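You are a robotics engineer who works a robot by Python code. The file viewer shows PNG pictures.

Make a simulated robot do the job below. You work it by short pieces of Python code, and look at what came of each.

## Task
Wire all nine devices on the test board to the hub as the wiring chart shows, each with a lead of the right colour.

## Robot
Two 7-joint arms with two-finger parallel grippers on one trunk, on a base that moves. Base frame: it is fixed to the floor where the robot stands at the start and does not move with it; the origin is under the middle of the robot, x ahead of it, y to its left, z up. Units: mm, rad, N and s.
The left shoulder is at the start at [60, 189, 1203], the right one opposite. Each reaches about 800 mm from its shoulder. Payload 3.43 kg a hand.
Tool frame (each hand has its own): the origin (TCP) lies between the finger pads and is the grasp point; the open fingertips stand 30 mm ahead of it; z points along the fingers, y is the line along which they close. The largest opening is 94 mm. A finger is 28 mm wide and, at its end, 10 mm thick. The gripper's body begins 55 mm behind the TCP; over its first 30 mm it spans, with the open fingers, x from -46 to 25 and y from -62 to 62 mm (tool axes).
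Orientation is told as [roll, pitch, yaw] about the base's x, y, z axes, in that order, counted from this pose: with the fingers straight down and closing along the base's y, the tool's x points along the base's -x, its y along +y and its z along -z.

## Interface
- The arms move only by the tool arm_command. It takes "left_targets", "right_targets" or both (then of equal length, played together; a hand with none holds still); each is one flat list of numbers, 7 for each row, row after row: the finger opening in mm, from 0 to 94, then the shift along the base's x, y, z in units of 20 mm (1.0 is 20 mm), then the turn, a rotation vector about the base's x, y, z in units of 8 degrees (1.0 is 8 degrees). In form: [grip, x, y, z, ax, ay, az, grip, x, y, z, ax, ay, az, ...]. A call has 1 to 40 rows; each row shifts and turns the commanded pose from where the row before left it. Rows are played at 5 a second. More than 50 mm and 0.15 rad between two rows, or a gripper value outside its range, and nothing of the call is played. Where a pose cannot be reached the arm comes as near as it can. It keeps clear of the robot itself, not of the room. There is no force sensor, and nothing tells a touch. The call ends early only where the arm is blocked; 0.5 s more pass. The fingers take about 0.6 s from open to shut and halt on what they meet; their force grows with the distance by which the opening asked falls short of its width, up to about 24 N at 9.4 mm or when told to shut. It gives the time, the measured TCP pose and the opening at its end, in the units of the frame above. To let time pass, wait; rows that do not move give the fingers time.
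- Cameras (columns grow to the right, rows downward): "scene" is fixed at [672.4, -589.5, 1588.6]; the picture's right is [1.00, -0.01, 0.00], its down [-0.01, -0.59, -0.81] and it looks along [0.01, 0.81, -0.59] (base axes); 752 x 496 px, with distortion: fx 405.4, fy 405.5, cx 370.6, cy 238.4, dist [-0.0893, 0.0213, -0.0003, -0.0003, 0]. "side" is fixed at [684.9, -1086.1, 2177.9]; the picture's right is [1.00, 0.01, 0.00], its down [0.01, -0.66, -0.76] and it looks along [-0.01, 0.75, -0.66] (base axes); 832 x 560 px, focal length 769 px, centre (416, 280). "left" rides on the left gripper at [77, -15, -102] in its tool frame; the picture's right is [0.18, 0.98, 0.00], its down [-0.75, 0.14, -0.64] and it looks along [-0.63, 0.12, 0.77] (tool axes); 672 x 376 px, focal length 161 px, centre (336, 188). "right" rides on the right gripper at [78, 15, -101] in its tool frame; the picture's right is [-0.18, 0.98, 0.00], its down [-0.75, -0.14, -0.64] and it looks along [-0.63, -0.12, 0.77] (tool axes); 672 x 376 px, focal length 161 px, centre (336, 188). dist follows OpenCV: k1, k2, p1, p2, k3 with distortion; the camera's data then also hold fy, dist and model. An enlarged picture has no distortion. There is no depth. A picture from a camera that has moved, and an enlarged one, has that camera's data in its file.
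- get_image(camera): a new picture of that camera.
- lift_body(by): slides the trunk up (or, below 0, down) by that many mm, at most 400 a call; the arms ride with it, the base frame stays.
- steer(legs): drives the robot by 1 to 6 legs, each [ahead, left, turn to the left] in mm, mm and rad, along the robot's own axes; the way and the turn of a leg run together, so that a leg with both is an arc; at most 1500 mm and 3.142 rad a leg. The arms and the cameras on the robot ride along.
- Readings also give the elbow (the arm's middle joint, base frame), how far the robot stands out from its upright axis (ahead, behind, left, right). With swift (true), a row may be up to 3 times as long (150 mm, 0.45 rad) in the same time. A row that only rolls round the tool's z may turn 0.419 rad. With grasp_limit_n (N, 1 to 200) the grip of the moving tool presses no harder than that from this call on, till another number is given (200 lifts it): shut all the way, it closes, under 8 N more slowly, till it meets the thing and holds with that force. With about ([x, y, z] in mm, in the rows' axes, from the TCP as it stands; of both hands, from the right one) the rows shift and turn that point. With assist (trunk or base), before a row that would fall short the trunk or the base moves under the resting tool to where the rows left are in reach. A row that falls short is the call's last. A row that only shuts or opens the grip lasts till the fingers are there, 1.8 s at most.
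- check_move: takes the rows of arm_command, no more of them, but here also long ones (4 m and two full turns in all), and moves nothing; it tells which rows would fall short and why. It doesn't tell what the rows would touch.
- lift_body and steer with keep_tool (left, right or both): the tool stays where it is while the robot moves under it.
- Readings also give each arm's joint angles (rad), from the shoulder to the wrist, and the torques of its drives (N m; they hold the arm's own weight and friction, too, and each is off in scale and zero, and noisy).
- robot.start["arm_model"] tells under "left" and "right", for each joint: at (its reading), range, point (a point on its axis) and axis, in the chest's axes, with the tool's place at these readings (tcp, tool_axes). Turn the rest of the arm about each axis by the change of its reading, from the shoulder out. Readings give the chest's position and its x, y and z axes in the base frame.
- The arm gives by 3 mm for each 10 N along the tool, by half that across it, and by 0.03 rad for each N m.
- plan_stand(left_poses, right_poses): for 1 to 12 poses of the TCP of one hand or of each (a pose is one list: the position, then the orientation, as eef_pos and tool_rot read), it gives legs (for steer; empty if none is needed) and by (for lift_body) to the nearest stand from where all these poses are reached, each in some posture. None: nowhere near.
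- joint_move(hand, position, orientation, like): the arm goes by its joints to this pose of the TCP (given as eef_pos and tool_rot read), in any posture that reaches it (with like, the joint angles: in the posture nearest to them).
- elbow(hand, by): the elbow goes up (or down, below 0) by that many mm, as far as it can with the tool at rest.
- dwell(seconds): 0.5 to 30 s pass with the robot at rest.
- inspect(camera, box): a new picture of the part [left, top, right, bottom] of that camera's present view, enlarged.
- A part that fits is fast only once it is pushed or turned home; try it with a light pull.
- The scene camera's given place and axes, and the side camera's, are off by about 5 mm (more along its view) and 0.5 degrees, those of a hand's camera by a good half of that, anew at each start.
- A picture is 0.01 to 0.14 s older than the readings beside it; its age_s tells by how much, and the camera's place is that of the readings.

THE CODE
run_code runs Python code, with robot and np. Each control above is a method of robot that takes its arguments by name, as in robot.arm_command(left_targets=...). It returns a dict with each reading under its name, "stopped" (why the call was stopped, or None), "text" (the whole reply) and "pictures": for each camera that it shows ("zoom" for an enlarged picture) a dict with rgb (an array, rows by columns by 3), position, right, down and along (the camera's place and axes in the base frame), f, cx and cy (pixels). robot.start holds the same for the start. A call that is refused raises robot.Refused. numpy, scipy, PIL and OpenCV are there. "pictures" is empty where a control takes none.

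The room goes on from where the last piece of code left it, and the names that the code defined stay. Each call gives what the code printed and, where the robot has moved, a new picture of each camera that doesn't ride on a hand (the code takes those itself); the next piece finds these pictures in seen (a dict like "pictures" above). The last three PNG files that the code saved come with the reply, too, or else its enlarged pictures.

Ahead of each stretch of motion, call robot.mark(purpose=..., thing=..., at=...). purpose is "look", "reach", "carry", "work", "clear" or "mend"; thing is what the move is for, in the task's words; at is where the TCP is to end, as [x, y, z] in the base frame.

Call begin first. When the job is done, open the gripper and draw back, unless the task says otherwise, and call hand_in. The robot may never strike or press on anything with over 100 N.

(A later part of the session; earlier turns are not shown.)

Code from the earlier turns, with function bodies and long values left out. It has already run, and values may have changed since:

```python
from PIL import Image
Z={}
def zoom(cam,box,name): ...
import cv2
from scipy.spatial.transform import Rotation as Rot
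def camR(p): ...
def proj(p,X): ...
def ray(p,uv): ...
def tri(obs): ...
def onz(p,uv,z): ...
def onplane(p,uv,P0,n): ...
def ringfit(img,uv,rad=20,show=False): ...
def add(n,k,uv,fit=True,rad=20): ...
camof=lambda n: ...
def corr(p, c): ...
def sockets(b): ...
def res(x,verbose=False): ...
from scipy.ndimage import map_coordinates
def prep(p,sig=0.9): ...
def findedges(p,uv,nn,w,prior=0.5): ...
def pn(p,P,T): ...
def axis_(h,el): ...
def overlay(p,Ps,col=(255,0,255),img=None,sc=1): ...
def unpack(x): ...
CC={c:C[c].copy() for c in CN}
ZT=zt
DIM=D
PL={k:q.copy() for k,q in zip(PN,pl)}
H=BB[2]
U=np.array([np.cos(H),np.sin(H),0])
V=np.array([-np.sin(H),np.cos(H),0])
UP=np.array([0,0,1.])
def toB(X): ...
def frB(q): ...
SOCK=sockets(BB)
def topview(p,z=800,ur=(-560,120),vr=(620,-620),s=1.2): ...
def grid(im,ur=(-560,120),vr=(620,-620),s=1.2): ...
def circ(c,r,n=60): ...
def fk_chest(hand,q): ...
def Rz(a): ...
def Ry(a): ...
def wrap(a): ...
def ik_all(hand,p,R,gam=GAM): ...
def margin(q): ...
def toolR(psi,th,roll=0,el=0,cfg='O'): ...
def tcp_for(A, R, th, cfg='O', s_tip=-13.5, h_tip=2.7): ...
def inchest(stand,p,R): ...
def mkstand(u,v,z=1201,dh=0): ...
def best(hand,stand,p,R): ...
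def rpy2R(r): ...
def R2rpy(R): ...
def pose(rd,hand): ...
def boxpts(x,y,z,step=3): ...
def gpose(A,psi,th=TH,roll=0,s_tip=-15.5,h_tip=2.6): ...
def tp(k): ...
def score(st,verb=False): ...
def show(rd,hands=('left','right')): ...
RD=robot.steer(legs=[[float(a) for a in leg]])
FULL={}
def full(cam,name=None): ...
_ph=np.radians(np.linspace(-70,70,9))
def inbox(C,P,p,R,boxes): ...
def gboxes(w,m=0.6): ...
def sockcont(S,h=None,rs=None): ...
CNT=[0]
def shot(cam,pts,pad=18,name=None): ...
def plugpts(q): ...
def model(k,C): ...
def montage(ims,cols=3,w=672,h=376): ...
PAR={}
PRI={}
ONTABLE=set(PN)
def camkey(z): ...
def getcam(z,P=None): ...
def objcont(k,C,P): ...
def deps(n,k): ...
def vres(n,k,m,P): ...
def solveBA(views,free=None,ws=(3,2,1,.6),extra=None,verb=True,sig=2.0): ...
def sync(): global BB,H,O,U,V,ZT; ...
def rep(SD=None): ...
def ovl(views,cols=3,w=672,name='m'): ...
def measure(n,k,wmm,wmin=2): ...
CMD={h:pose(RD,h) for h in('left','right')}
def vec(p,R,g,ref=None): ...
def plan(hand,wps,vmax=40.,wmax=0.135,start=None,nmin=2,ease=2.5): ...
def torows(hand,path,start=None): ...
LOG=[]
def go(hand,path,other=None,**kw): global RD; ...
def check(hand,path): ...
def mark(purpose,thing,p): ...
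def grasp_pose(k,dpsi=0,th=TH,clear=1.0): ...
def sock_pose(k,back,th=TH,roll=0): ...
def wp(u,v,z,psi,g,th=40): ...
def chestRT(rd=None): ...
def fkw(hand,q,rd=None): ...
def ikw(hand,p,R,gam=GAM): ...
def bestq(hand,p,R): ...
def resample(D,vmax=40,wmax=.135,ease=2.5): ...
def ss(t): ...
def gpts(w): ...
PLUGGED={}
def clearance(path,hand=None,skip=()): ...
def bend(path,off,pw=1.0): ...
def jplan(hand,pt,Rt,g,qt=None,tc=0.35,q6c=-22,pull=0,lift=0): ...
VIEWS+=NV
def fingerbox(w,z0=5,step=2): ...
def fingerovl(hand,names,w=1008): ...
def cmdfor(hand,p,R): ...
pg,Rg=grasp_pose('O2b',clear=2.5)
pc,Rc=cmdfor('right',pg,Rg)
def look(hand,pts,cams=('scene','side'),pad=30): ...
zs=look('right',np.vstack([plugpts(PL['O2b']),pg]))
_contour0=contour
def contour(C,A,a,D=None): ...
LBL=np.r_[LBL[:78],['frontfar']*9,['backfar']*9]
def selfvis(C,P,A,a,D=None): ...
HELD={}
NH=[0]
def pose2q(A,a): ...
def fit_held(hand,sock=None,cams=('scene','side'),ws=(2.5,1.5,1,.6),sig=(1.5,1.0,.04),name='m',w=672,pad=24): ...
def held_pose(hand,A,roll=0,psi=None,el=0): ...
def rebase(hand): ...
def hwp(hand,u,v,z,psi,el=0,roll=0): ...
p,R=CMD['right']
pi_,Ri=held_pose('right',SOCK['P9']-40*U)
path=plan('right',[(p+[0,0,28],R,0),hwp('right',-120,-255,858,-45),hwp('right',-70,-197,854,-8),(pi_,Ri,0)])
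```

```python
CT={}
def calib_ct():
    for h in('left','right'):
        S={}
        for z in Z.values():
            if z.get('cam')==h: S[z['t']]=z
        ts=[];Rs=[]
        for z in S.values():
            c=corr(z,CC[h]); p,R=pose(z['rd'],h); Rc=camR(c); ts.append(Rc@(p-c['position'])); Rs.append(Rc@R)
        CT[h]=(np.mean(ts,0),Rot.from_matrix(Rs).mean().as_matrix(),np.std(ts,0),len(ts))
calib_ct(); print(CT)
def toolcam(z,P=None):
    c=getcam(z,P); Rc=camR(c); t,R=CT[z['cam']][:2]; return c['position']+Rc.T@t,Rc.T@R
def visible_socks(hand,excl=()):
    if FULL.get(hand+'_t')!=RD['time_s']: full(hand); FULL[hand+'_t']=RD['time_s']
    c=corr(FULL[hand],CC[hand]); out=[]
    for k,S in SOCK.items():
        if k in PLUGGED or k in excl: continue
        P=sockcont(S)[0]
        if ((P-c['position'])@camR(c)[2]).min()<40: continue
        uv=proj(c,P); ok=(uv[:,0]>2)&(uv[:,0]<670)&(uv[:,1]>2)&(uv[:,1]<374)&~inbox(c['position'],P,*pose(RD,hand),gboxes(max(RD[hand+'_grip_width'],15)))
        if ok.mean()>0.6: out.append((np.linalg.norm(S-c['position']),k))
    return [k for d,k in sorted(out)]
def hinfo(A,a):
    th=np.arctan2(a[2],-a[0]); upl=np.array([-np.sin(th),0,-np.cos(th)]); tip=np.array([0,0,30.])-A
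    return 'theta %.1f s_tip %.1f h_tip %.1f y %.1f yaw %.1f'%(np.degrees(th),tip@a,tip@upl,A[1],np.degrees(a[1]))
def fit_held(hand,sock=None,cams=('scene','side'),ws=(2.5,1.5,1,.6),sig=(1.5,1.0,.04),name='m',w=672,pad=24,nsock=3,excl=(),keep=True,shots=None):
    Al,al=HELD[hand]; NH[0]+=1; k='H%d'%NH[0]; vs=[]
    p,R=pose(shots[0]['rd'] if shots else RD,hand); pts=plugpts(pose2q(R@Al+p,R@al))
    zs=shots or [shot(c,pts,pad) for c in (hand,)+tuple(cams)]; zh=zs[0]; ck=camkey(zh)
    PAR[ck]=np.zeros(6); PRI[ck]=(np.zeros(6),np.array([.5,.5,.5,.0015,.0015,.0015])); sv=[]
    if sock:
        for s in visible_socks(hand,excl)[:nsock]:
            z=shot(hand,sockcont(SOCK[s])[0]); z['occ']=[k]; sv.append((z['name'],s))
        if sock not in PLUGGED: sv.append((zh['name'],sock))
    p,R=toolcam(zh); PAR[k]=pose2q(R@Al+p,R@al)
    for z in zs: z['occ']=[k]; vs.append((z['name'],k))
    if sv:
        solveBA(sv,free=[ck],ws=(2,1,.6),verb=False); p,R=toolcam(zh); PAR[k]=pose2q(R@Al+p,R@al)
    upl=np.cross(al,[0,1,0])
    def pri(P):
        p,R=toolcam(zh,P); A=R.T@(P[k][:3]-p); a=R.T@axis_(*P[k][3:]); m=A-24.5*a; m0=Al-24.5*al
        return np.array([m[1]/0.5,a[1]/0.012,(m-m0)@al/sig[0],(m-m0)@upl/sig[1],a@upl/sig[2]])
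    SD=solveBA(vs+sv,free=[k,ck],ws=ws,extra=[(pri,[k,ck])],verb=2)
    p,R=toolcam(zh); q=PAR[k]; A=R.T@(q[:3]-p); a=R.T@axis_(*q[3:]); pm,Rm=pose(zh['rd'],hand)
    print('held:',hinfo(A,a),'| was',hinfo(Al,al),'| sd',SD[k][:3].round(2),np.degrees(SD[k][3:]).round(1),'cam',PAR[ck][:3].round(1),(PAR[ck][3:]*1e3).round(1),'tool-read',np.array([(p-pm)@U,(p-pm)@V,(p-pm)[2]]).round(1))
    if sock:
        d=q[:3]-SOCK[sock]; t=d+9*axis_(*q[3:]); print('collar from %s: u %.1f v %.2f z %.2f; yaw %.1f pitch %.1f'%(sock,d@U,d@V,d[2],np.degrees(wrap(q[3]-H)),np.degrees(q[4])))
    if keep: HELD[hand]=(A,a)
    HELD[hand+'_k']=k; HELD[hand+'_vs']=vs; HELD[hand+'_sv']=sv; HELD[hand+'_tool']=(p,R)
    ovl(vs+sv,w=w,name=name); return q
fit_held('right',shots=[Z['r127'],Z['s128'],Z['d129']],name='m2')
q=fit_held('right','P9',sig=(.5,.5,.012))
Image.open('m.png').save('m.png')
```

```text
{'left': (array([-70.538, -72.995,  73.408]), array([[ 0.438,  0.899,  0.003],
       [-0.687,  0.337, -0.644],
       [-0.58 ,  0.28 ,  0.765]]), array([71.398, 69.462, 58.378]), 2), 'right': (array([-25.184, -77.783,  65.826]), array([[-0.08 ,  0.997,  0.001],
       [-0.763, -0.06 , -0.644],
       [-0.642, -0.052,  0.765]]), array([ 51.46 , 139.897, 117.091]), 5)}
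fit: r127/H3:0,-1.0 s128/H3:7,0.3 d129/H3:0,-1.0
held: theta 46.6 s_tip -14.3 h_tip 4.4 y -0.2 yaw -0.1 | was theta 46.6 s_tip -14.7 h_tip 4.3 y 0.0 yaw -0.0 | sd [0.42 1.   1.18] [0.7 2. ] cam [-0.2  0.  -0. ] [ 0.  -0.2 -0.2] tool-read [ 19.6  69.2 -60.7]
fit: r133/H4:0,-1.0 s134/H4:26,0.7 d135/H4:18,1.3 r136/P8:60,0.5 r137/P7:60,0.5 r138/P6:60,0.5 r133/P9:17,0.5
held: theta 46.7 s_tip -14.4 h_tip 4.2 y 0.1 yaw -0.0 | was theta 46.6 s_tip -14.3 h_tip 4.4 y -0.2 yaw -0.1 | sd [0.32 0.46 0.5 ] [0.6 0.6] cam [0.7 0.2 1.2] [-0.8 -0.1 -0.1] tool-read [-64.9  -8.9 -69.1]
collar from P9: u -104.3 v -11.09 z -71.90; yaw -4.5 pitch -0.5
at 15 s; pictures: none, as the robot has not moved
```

View /workdir/runs/start0/m.png

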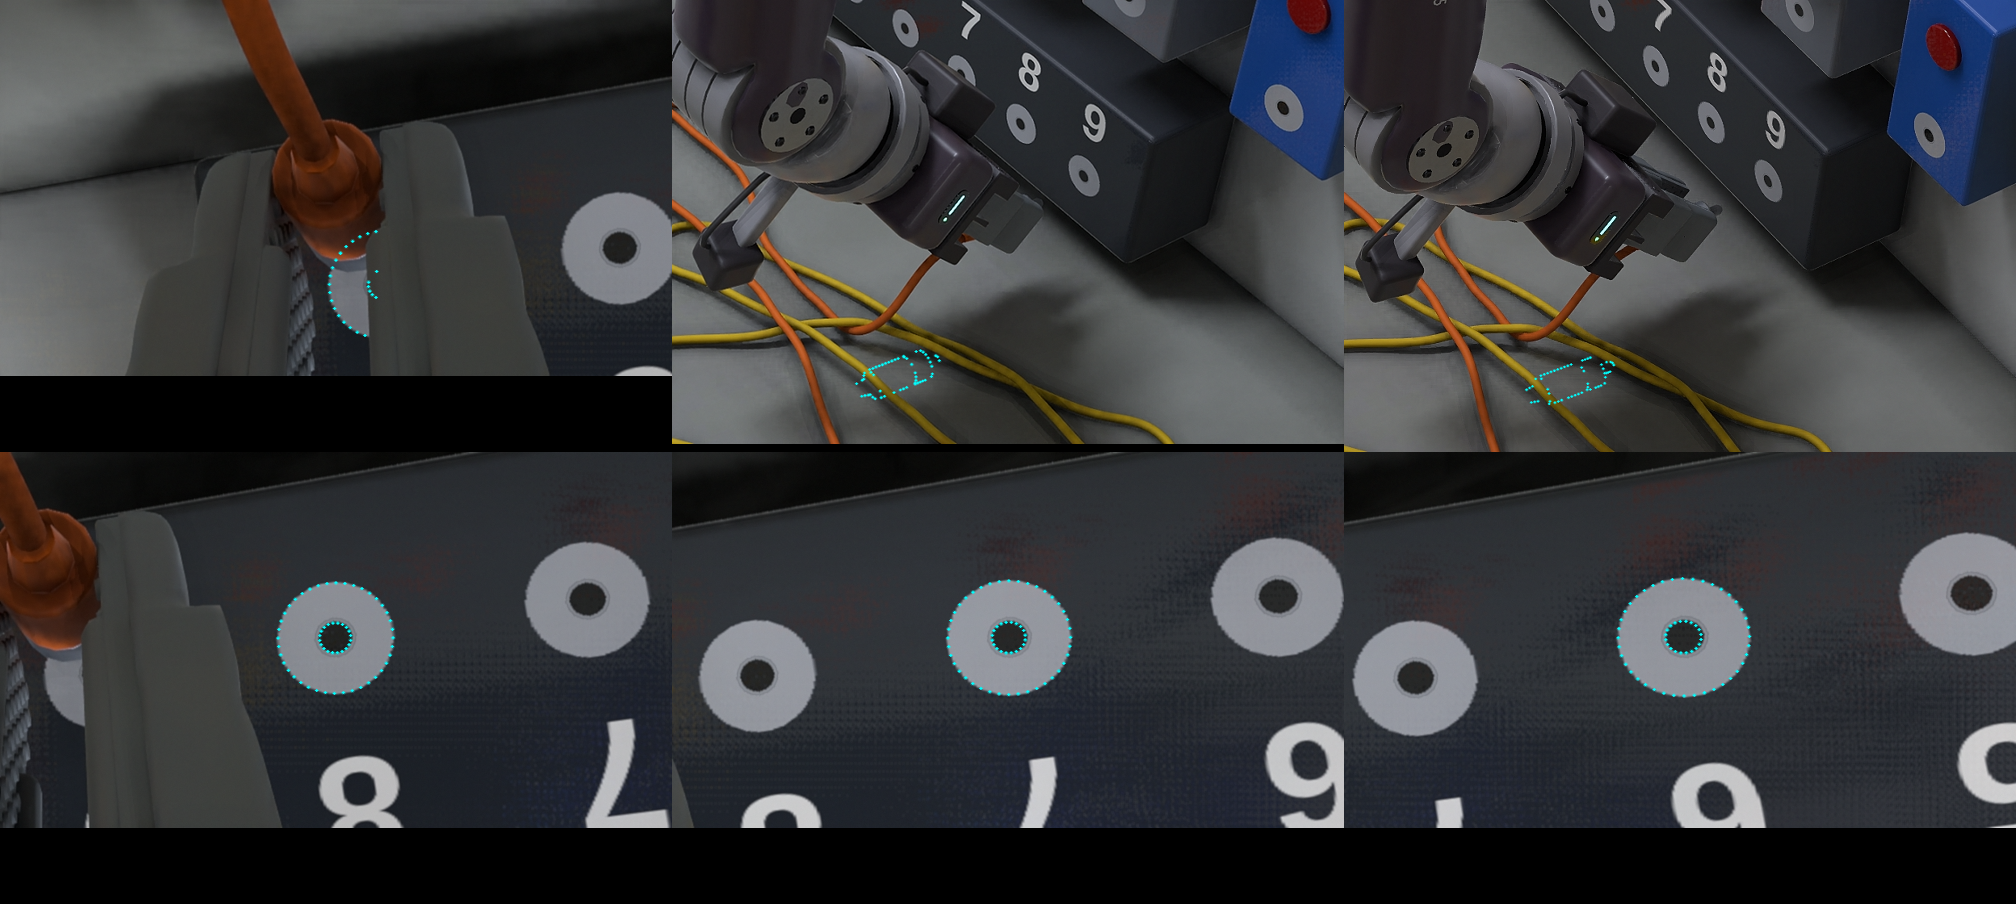

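```python
for n in ['rf1','lf1','rf2']: Z.pop(n,None)
def full(cam,name=None):
    r=robot.get_image(camera=cam); p=r['pictures'][cam]; FULL[cam]=p; FULL[cam+'_t']=RD['time_s']
    if name: Image.fromarray(cv2.resize(p['rgb'],None,fx=2,fy=2,interpolation=cv2.INTER_CUBIC)[::-1,::-1]).save(name+'.png')
    return r
sv=HELD['right_sv'][:3]
for s in ['P5','P4']:
    z=shot('right',sockcont(SOCK[s])[0]); sv.append((z['name'],s))
ck=camkey(Z[sv[0][0]]); PRI[ck]=(np.zeros(6),np.array([.3,.3,.3,.0012,.0012,.0012]))
VIEWS+=sv; SD=solveBA(VIEWS,ws=(1,.6,.6)); rep(SD)
for k in PAR:
    if k.startswith('n_'): print(k,PAR[k][:3],PAR[k][3:]*1000)
calib_ct(); print(CT['right'][2:],CT['left'][2:])
HELD['right']=(np.array([-7.5,0,43.3]),np.array([-np.cos(.81),0,np.sin(.81)]))
fit_held('right',shots=[Z['r127'],Z['s128'],Z['d129']],name='m2')
q=fit_held('right','P9',sig=(.5,.5,.012))
```

```text
fit: 
scene [-5.524  3.681  1.285] [ 0.075 -0.17  -0.428] [0.978 0.826 0.755]
side [-4.047  1.326  1.816] [-0.277 -0.036 -0.023] [1.718 1.149 1.378]
left [-0.38  -1.539 -2.661] [-0.152 -0.213  0.093] [0.577 0.667 0.567]
right [-0.311  2.369  5.038] [-0.117 -0.132 -0.071] [0.286 0.608 0.368]
board [857.675 391.961   0.538 852.239 971.26   47.995  97.979   0.026  -0.09   11.228   3.091] zt 804.4101007993257 dim [ 7.38   7.42  10.042 21.571  4.53   3.131  2.501  9.001]
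sd [0.334 0.359 0.001 0.692 0.635] [0.691]
n_left_0 [-0.081 -0.078 -0.023] [ 0.439 -0.228 -0.259]
n_right_0 [0.052 0.145 0.023] [-1.485  0.152  0.869]
n_right_2.9 [-0.102  0.04  -0.109] [ 1.214 -0.681  0.356]
n_left_2.9 [0.077 0.063 0.012] [-0.591  0.014  0.353]
n_right_8.5 [-0.058 -0.191  0.059] [ 0.474 -0.026 -0.585]
n_right_10.3 [-0.183  0.    -0.032] [ 0.028 -0.176 -0.166]
n_right_14.6 [0.151 0.042 0.069] [-0.32   0.423 -0.711]
(array([0.78 , 0.52 , 0.517]), 5) (array([0.856, 0.247, 0.206]), 2)
fit: r127/H5:44,1.2 s128/H5:53,0.2 d129/H5:53,0.3
held: theta 46.7 s_tip -15.1 h_tip 5.2 y 0.2 yaw 0.2 | was theta 46.4 s_tip -14.8 h_tip 3.7 y 0.0 yaw 0.0 | sd [0.16 0.38 0.47] [0.4 0.5] cam [-0.3 -0.1  0.2] [ 0.1 -0.3 -0.1] tool-read [ 0.4 -1.   0.1]
fit: r141/H6:44,0.6 s142/H6:1,0.0 d143/H6:5,0.5 r144/P8:60,0.3 r145/P7:60,0.3 r146/P6:60,0.4 r141/P9:13,0.1
held: theta 46.7 s_tip -15.1 h_tip 5.0 y -0.1 yaw -0.3 | was theta 46.7 s_tip -15.1 h_tip 5.2 y 0.2 yaw 0.2 | sd [0.41 0.26 0.23] [0.4 0.4] cam [0.2 0.  0.1] [-0.2  0.4 -0.5] tool-read [-0.9 -0.7 -0.9]
collar from P9: u -39.0 v -1.63 z -2.72; yaw -0.6 pitch -0.4
at 15 s; pictures: none, as the robot has not moved
```

View /workdir/runs/start0/m.png

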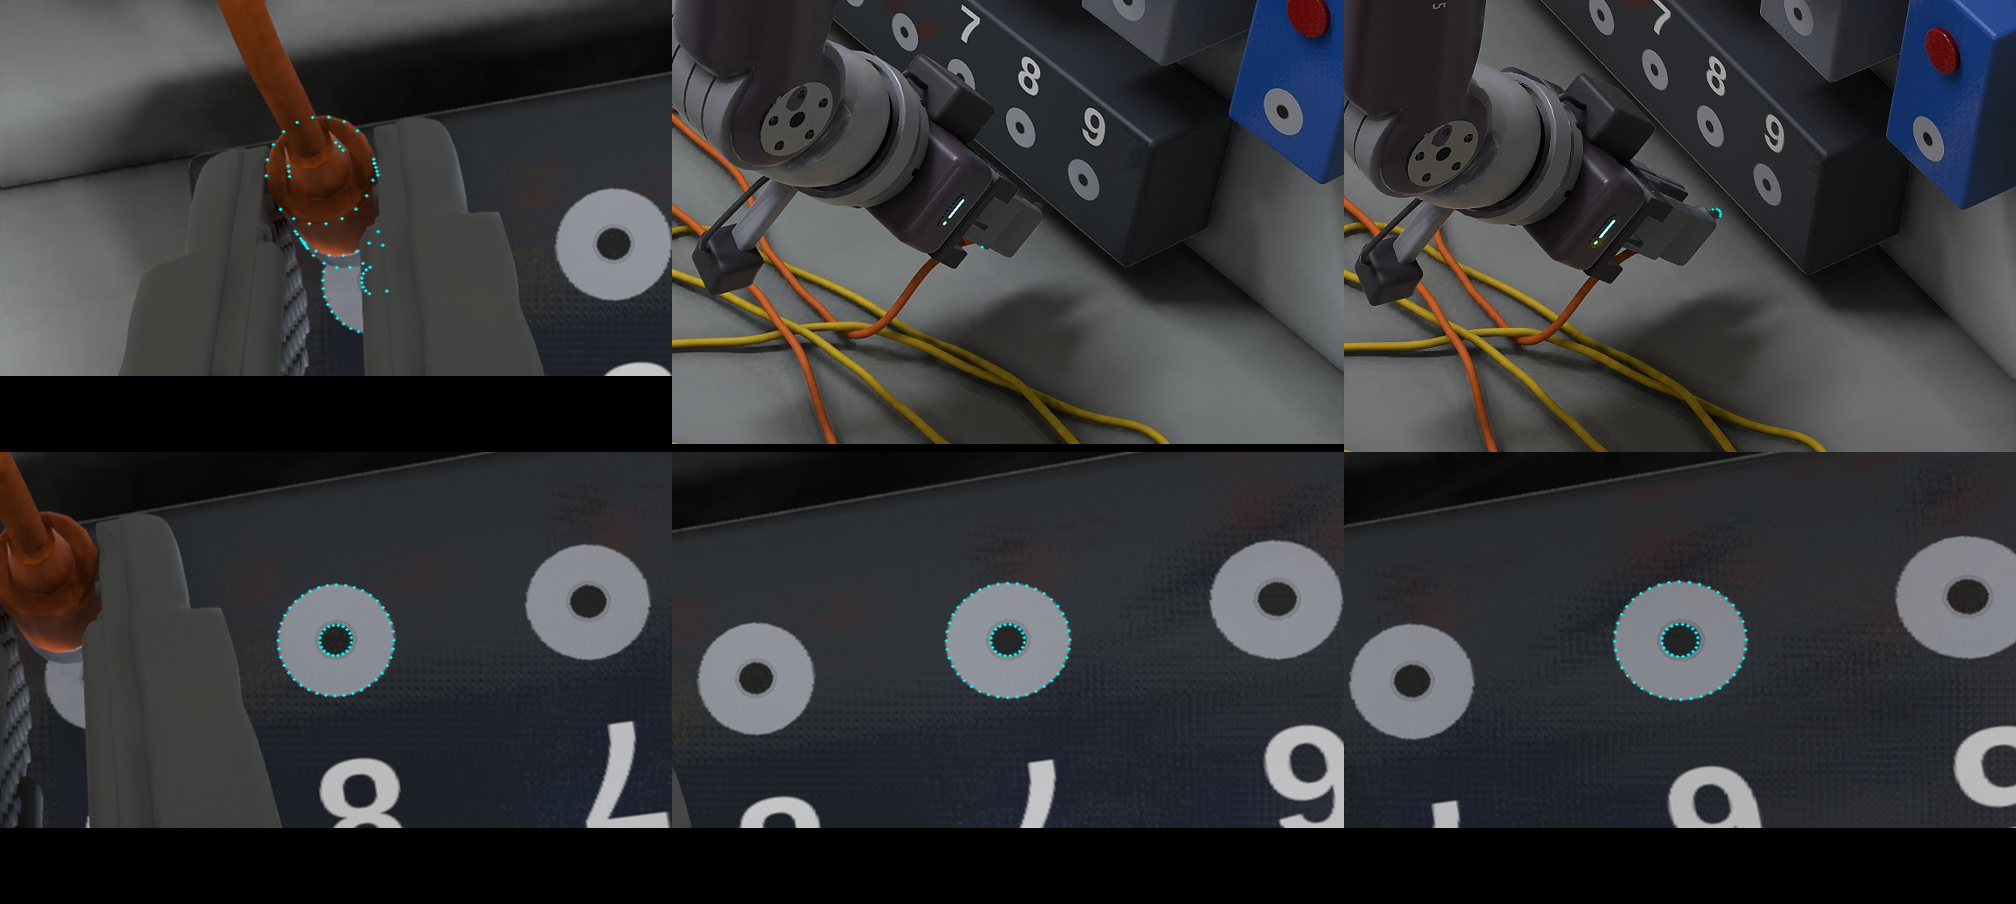

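```python
def shift(hand,d,dyaw=0,dpitch=0,about=None,base=None):
    p,R=base or CMD[hand]; Q=Rot.from_rotvec(UP*dyaw+np.cross(U,UP)*dpitch).as_matrix()
    about=p if about is None else about
    return about+Q@(p-about)+np.array(d),Q@R
def offs(q,sock): d=q[:3]-SOCK[sock]; return np.array([d@U,d@V,d[2]])
o=offs(q,'P9'); dy=-wrap(q[3]-H); dp=-q[4]
t1=shift('right',U*14-V*o[1]-UP*o[2],dy,dp,q[:3]); t2=shift('right',U*(-12.5-o[0])-V*o[1]-UP*o[2],dy,dp,q[:3])
go('right',plan('right',[(*t1,0),(*t2,0)],vmax=10,ease=1.5))
q=fit_held('right','P9',sig=(.5,.5,.012)); print(RD['right_joint torques'])
```

```text
right 4 rows t=15.9 at [ -47.2 -191.8  881.1] err [ 2.7 -0.6  0.8] rot [-0.4  0.1 -0.2] grip 14.0 q [  1.  46.  40.  91.  -1. -44.  -0.] chest 1202  right joints allow a turn about the tool's z of: [2.967, -2.967]
fit: r147/H7:46,0.7 s148/H7:0,-1.0 d149/H7:4,0.7 r150/P9:8,1.0 r151/P8:60,0.4 r152/P7:60,0.6 r147/P9:8,1.4
held: theta 46.8 s_tip -15.1 h_tip 5.1 y 0.1 yaw 0.1 | was theta 46.7 s_tip -15.1 h_tip 5.0 y -0.1 yaw -0.3 | sd [0.45 0.31 0.28] [0.4 0.5] cam [-1.1  0.4 -0.5] [-0.4 -0.7 -1.5] tool-read [-0.8 -0.2 -1.8]
collar from P9: u -10.9 v 0.14 z 1.56; yaw 0.2 pitch 0.1
[-0.41, -13.39, -7.46, -1.71, 0.0, -1.06, -0.1]
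at 16 s; pictures: scene, side
```

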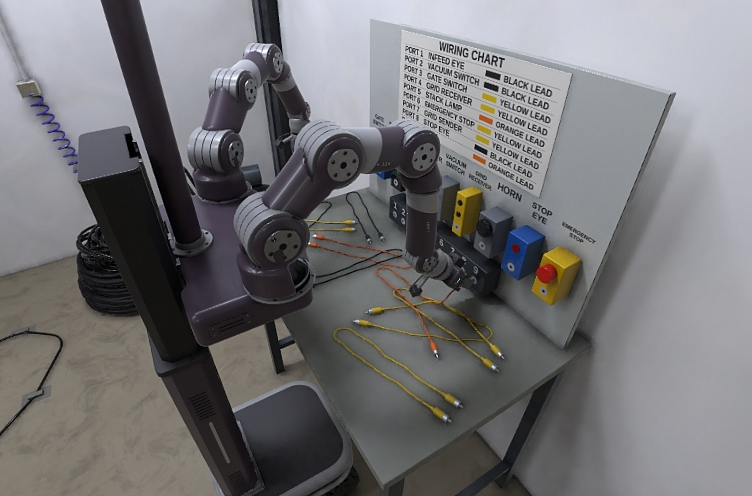

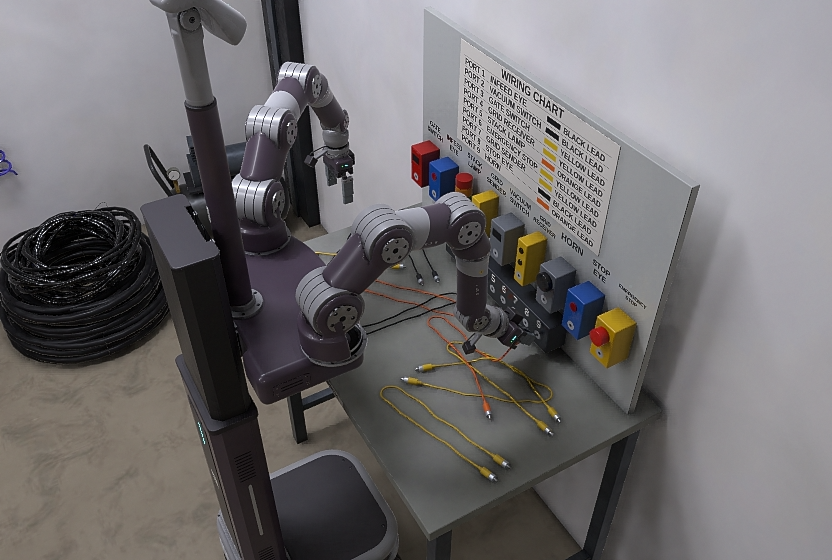

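View /workdir/runs/start0/m.png

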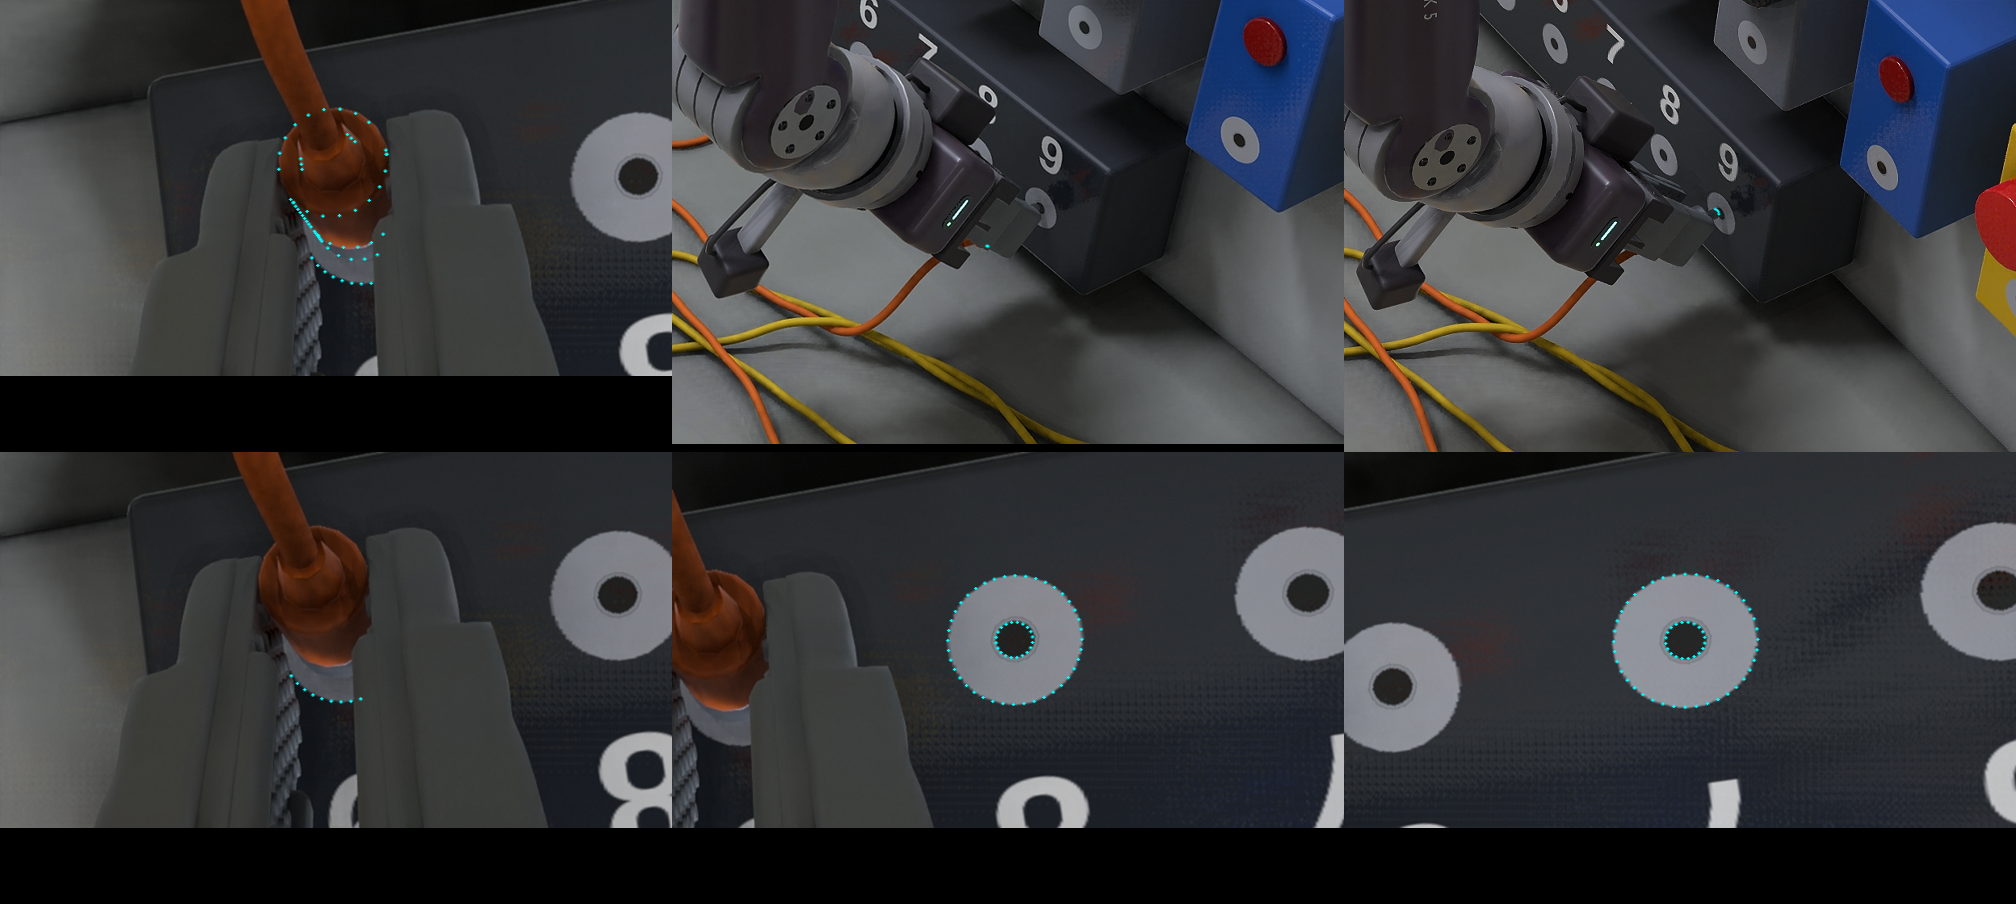

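```python
o=offs(q,'P9'); lat=-V*o[1]-UP*o[2]
mark('work','orange lead into hub port 9',held_pose('right',SOCK['P9'])[0])
path=[(*shift('right',lat+U*d),0) for d in (0.5,3,6.5,10,-o[0]+2)]
go('right',path)
q=fit_held('right','P9',sig=(1.5,1,.03),excl=('P9',)); print(RD['right_joint torques'])
```

```text
right 5 rows t=17.7 at [ -41.4 -192.4  878.5] err [-4.4 -1.1 -0.3] rot [-0.5  0.6 -0. ] grip 14.0 q [  1.  47.  39.  89.  -1. -42.   0.] chest 1203  right joints allow a turn about the tool's z of: [2.967, -2.967]
fit: r153/H8:46,0.7 s154/H8:0,-1.0 d155/H8:2,0.3 r156/P8:60,0.4 r157/P7:60,0.3 r158/P6:60,0.7 r153/P9:7,0.3
held: theta 46.6 s_tip -14.9 h_tip 4.9 y 0.2 yaw 0.2 | was theta 46.8 s_tip -15.1 h_tip 5.1 y 0.1 yaw 0.1 | sd [0.76 0.39 0.3 ] [0.4 0.5] cam [-1.1  0.7 -0.7] [-0.8  0.3 -0.9] tool-read [ 0.3  0.5 -0.6]
collar from P9: u -4.5 v 0.25 z -0.03; yaw 0.4 pitch -0.2
[-0.11, -15.6, -11.08, -5.92, 0.16, -2.16, -0.1]
at 18 s; pictures: scene, side
```

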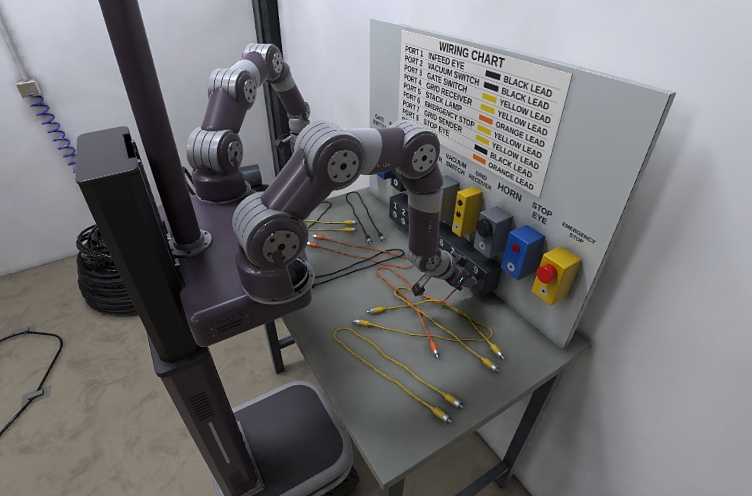

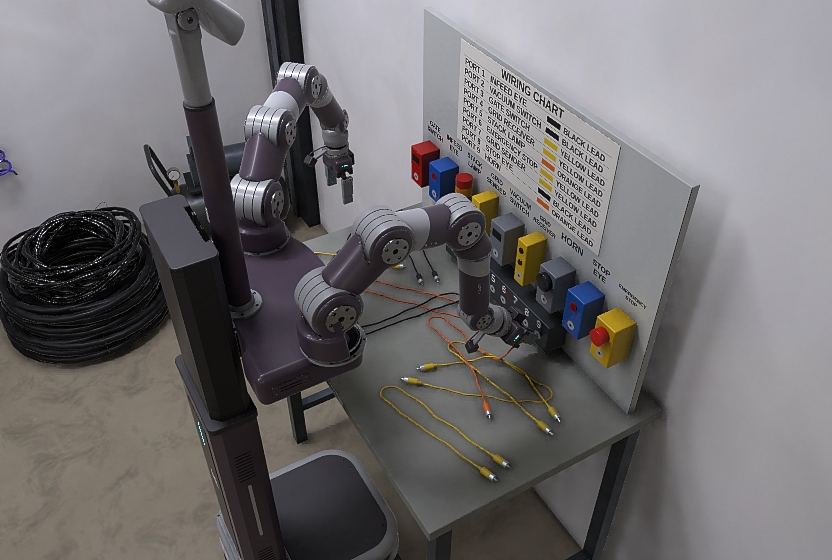

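View /workdir/runs/start0/m.png

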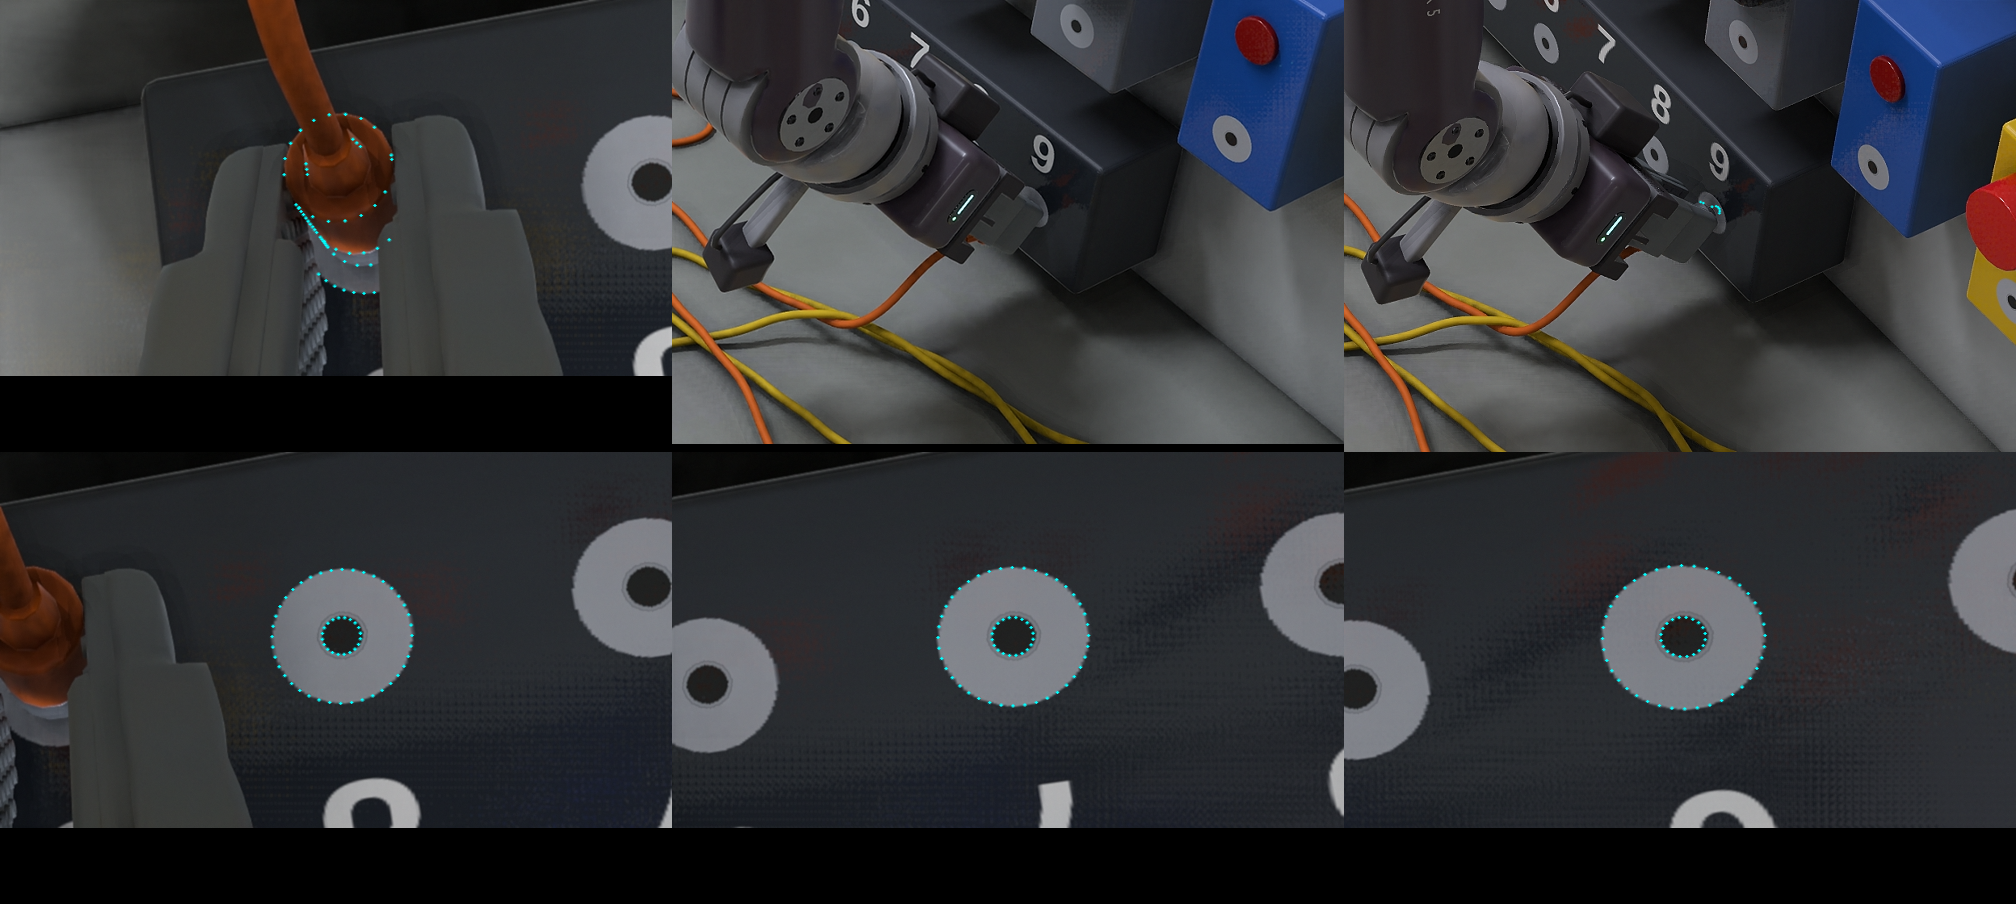

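```python
def jacw(hand,rd,X):
    q=np.array(rd[hand+'_joint angles']); p0,R0_,_=fkw(hand,q,rd); pm,Rm=pose(rd,hand); xl=Rm.T@(X-pm); J=[]
    for i in range(7):
        d=q.copy(); d[i]+=1e-4; p,R,_=fkw(hand,d,rd); J.append((p+R@xl-p0-R0_@xl)/1e-4/1000)
    return np.array(J)
def force(hand,rd,rd0):
    p,R=pose(rd,hand); J=jacw(hand,rd,p+R@HELD[hand][0]); dt=np.array(rd[hand+'_joint torques'])-rd0[hand+'_joint torques']; s=np.array([.6,.9,.7,.5,.2,.2,.15])
    F=np.linalg.lstsq(J/s[:,None],dt/s,rcond=None)[0]; return np.array([F@U,F@V,F[2]]).round(1)
RD0=LOG[-2][2]; print('force',force('right',RD,RD0))
go('right',[(*shift('right',U*d),0) for d in (2.5,5,7)])
print('force',force('right',RD,RD0))
q=fit_held('right','P9',sig=(1.5,1,.03),excl=('P9',)); print(RD['right_joint torques'])
```

```text
force [12.1 -0.8 -4.7]
right 3 rows t=19.0 at [ -35.4 -191.4  878.5] err [-5.5 -0.1 -0.3] rot [-0.6  0.5 -0.1] grip 14.0 q [  1.  48.  39.  88.  -1. -41.  -0.] chest 1202  right joints allow a turn about the tool's z of: [2.967, -2.967]
force [15.6  1.  -5.8]
fit: r159/H9:50,0.6 s160/H9:0,-1.0 d161/H9:0,-1.0 r162/P8:60,0.4 r163/P7:60,0.3 r164/P6:60,0.6 r159/P9:5,0.2
held: theta 46.4 s_tip -14.3 h_tip 4.8 y 0.2 yaw -0.1 | was theta 46.6 s_tip -14.9 h_tip 4.9 y 0.2 yaw 0.2 | sd [0.87 0.45 0.31] [0.4 0.5] cam [-0.7  0.5 -0.2] [-0.7  0.1 -1.8] tool-read [-1.  -0.6 -0.8]
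collar from P9: u -0.5 v 0.17 z -0.05; yaw 0.1 pitch -0.2
[-1.29, -16.59, -12.38, -7.15, -0.06, -2.45, -0.12]
at 19 s; pictures: scene, side
```

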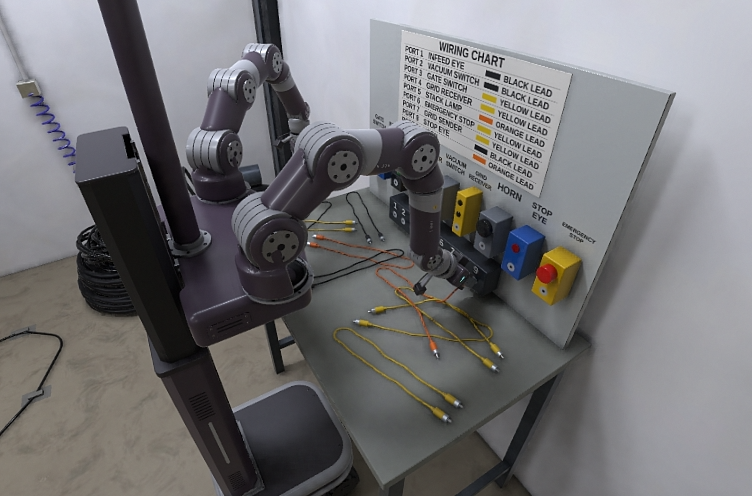

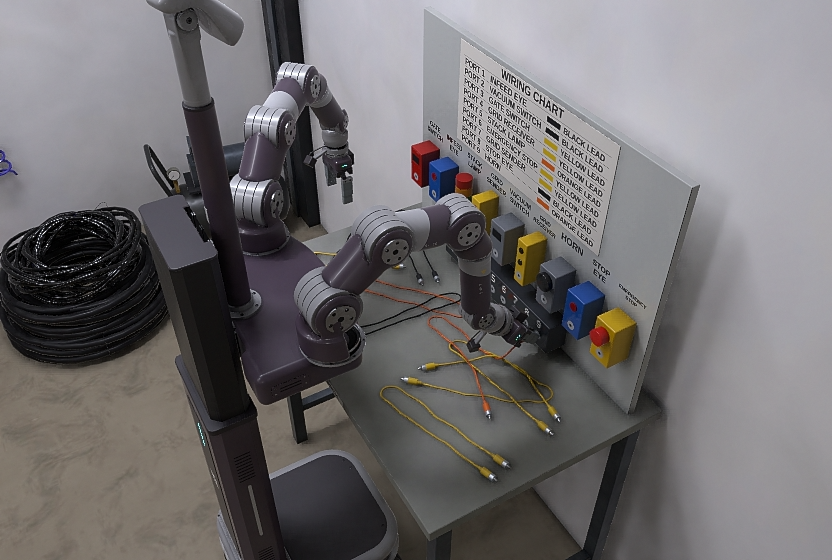

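```python
go('right',[(*shift('right',U*2.5),0)])
print('force',force('right',RD,RD0))
q=fit_held('right','P9',sig=(1.5,1,.03),excl=('P9',),cams=())
```

```text
right 1 rows t=19.4 at [ -35.3 -191.5  878.5] err [-7.9 -0.1 -0.3] rot [-0.7  0.7 -0.2] grip 14.0 q [  1.  48.  38.  88.  -1. -40.  -0.] chest 1203  right joints allow a turn about the tool's z of: [2.967, -2.967]
force [18.5  0.5 -5.3]
fit: r165/H10:48,0.5 r166/P8:60,0.3 r167/P7:60,0.3 r168/P6:60,0.5 r165/P9:5,0.3
held: theta 46.4 s_tip -14.1 h_tip 4.6 y 0.2 yaw -0.1 | was theta 46.4 s_tip -14.3 h_tip 4.8 y 0.2 yaw -0.1 | sd [0.89 0.45 0.32] [0.4 0.5] cam [-1.1 -0.1 -0.1] [ 0.3 -0.7 -0.8] tool-read [-1.  -0.5 -0.7]
collar from P9: u -0.6 v 0.22 z 0.08; yaw 0.1 pitch -0.2
at 20 s; pictures: scene, side
```

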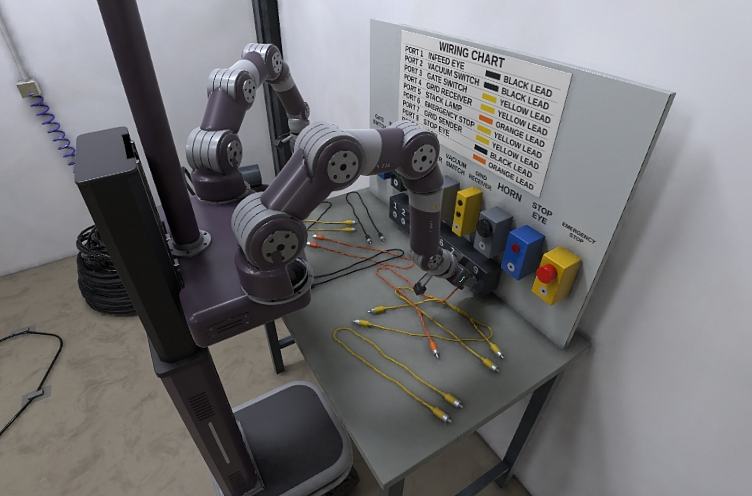

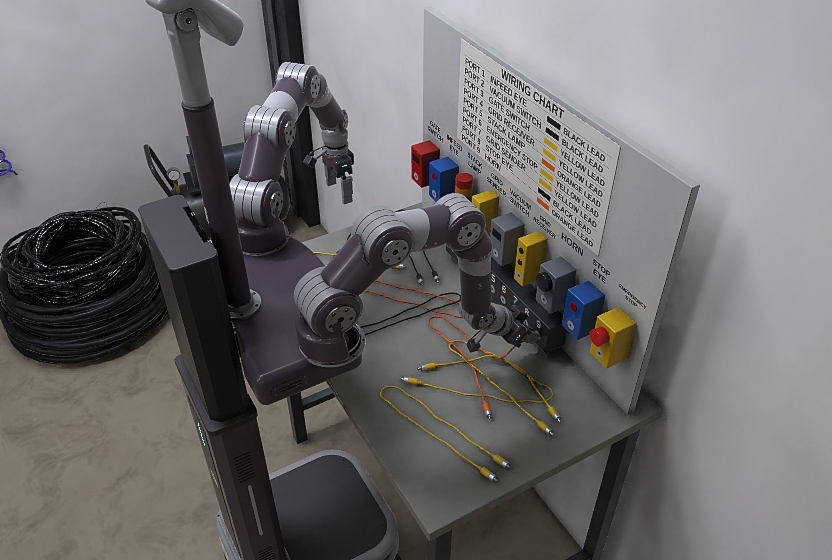

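```python
go('right',[(*shift('right',-U*d),0) for d in (5,9.5,12)])
print('force',force('right',RD,RD0))
q=fit_held('right','P9',sig=(1.5,1,.03),excl=('P9',),cams=())
```

```text
right 3 rows t=20.4 at [ -35.7 -191.6  878. ] err [ 3.7 -0.2 -0.8] rot [-0.3  0.2 -0. ] grip 14.0 q [  1.  47.  39.  89.  -1. -42.   0.] chest 1202  right joints allow a turn about the tool's z of: [2.967, -2.967]
force [-4.7 -1.4  2.2]
fit: r169/H11:49,0.5 r170/P8:60,0.4 r171/P7:60,0.3 r172/P6:60,0.6 r169/P9:5,0.2
held: theta 46.3 s_tip -13.8 h_tip 4.6 y 0.3 yaw -0.0 | was theta 46.4 s_tip -14.1 h_tip 4.6 y 0.2 yaw -0.1 | sd [0.89 0.45 0.31] [0.4 0.5] cam [-1.5  0.2 -0.4] [-0.1 -0.4 -1. ] tool-read [-1.1 -0.4 -0.7]
collar from P9: u -1.1 v 0.34 z 0.19; yaw 0.2 pitch 0.7
at 21 s; pictures: scene, side
```

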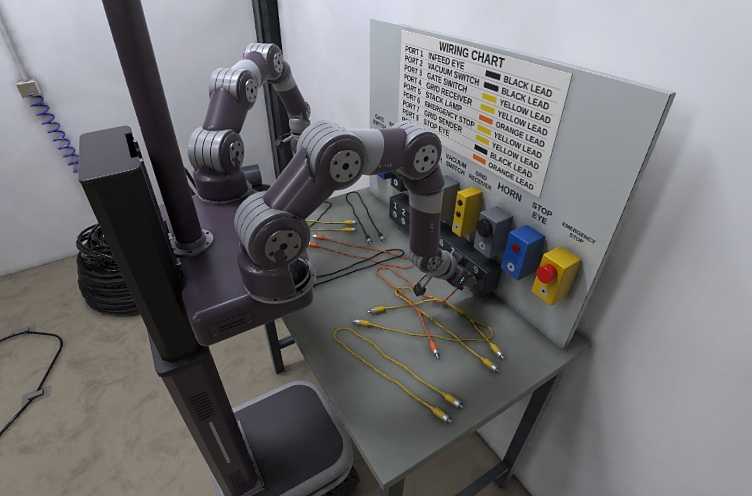

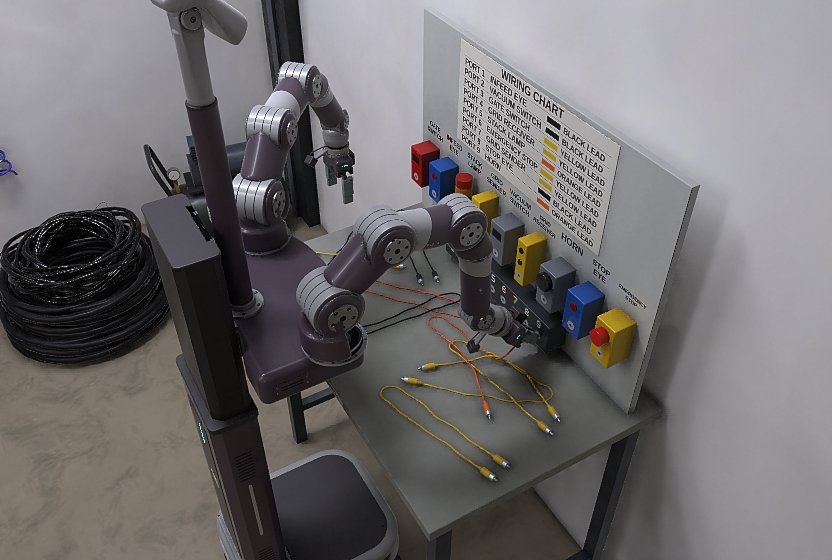

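```python
PLUGGED['P9']='O2b'
def colmap(z,c):
    key='_m'+c
    if key not in z:
        im=cv2.GaussianBlur(z['rgb'].astype(np.float32),(0,0),1.0); r,g,b=im[...,0],im[...,1],im[...,2]; mx=im.max(2)+4; sat=(mx-4-im.min(2))/mx; gr=(g-b)/(r-b+1e-3)
        col=np.clip((sat-0.3)/0.15,0,1)*(r>b)
        if c=='Y': m=col*np.clip((gr-0.55)/0.12,0,1)
        elif c=='O': m=col*np.clip((0.62-gr)/0.12,0,1)
        elif c=='B':
            bg=cv2.medianBlur(z['rgb'][...,1].copy(),101).astype(np.float32); m=np.clip((0.68-g/(bg+1))/0.15,0,1)*(1-col)
        else: m=np.clip((b-r)/(mx)*18,0,1)*(1-col)*np.clip((g-55)/30,0,1)
        z[key]=m.astype(np.float32)
    return z[key]
def locate(k,rng=50,cams=('scene','side'),center=None,dpsi=180,ws=(2,1.5,1,.6),zs=None):
    q0=PAR[k].copy()
    if center is not None: q0[:3]=frB([*center,ZT])
    m0=q0[:3]-16*axis_(q0[3],0); m0[2]=ZT
    zs=zs or [shot(c,np.array([m0+[a,b,0] for a in(-rng-25,rng+25) for b in(-rng-25,rng+25)]) if c in('scene','side') else np.vstack([plugpts(q0)]),pad=10 if c in('scene','side') else 60) for c in cams]
    g=np.arange(-rng,rng+.1,2.0); X,Y=np.meshgrid(g,g); M=m0+np.c_[X.ravel(),Y.ravel(),0*X.ravel()]
    T=[(s,t,k[0],1.) for s in(-14,-19,-24,-29) for t in(-5,0,5)]+[(s,t,k[0],-.7) for s in(-14,-22,-29) for t in(-11.5,11.5)]+[(s,t,k[0],-1.) for s in(-3,-6) for t in(-4,0,4)]+[(s,t,'S',1.) for s in(-3,-7) for t in(-3,0,3)]+[(-38,0,k[0],1.),(-44,0,k[0],1.),(-39,-7,k[0],-1.),(-39,7,k[0],-1.)]
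    best=(-1e9,)
    maps=[]
    for z in zs:
        c=getcam(z); gg=np.arange(-rng-35,rng+35.1,1.0); XX,YY=np.meshgrid(gg,gg); uv=proj(c,m0+np.c_[XX.ravel(),YY.ravel(),0*XX.ravel()]).astype(np.float32).reshape(len(gg),len(gg),2)
        maps.append({cc:cv2.remap(colmap(z,cc),uv[...,0],uv[...,1],cv2.INTER_LINEAR) for cc in(k[0],'S')})
    mp={cc:sum(m[cc] for m in maps)/len(maps) for cc in(k[0],'S')}
    for psi in q0[3]+np.radians(np.arange(-dpsi,dpsi,4)):
        a=axis_(psi,0); b=np.array([-a[1],a[0],0]); sc_=0
        for s,t,cc,w in T:
            o=(s+16)*a+t*b; sc_=sc_+w*map_coordinates(mp[cc],[Y.ravel()+o[1]+rng+35,X.ravel()+o[0]+rng+35],order=1)
        sc_=sc_-np.hypot(X.ravel(),Y.ravel())*0.06; i=np.argmax(sc_)
        if sc_[i]>best[0]: best=(sc_[i],M[i]+16*a,psi)
    kk='%s_%d'%(k,CNT[0]); PAR[kk]=np.r_[best[1],best[2],0]; ONTABLE.add(kk); vs=[(z['name'],kk) for z in zs]
    solveBA(vs,free=[kk],ws=ws,verb=True)
    old=PAR[k].copy()
    if k+'_0' not in PAR:
        PAR[k+'_0']=old; ONTABLE.add(k+'_0'); VIEWS[:]=[(n,k+'_0' if o==k else o) for n,o in VIEWS]
    PAR[k]=PAR[kk].copy(); sync(); LASTV[k]=vs
    print(k,'score %.1f'%best[0],toB(PAR[k][:3]).round(1),np.degrees([wrap(PAR[k][3]-H),PAR[k][4]]).round(1),'moved %.1f'%np.linalg.norm(old[:3]-PAR[k][:3]))
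    return vs
LASTV={}
vs=[]
for k in ['Y3b','Y3a','O2a','Y2a','Y2b']: vs+=locate(k,45)[:1]
ovl(vs,name='m')
def top(name='top',cam='side'):
    z=robot.inspect(camera=cam,box=[240,180,680,545] if cam=='side' else [220,150,600,490])['pictures']['zoom']
    Image.fromarray(grid(topview(corr(z,CC[cam])))).save(name+'.png')
top()
```

```text
fit: 
Y3b score 18.8 [ -86.6 -393.3  804.4] [-97.  -0.] moved 16.9
fit: 
Y3a score 18.6 [-125.  -414.4  804.5] [-81.4   0.2] moved 20.9
fit: 
O2a score 17.6 [-215.1 -308.4  804.4] [-109.6   -0. ] moved 36.8
fit: 
Y2a score 19.4 [-327.3 -119.3  804.4] [134.2  -0.1] moved 0.9
fit: 
Y2b score 17.4 [-327.3 -119.2  804.4] [134.3  -0.1] moved 34.0
at 21 s; pictures: top.png
```

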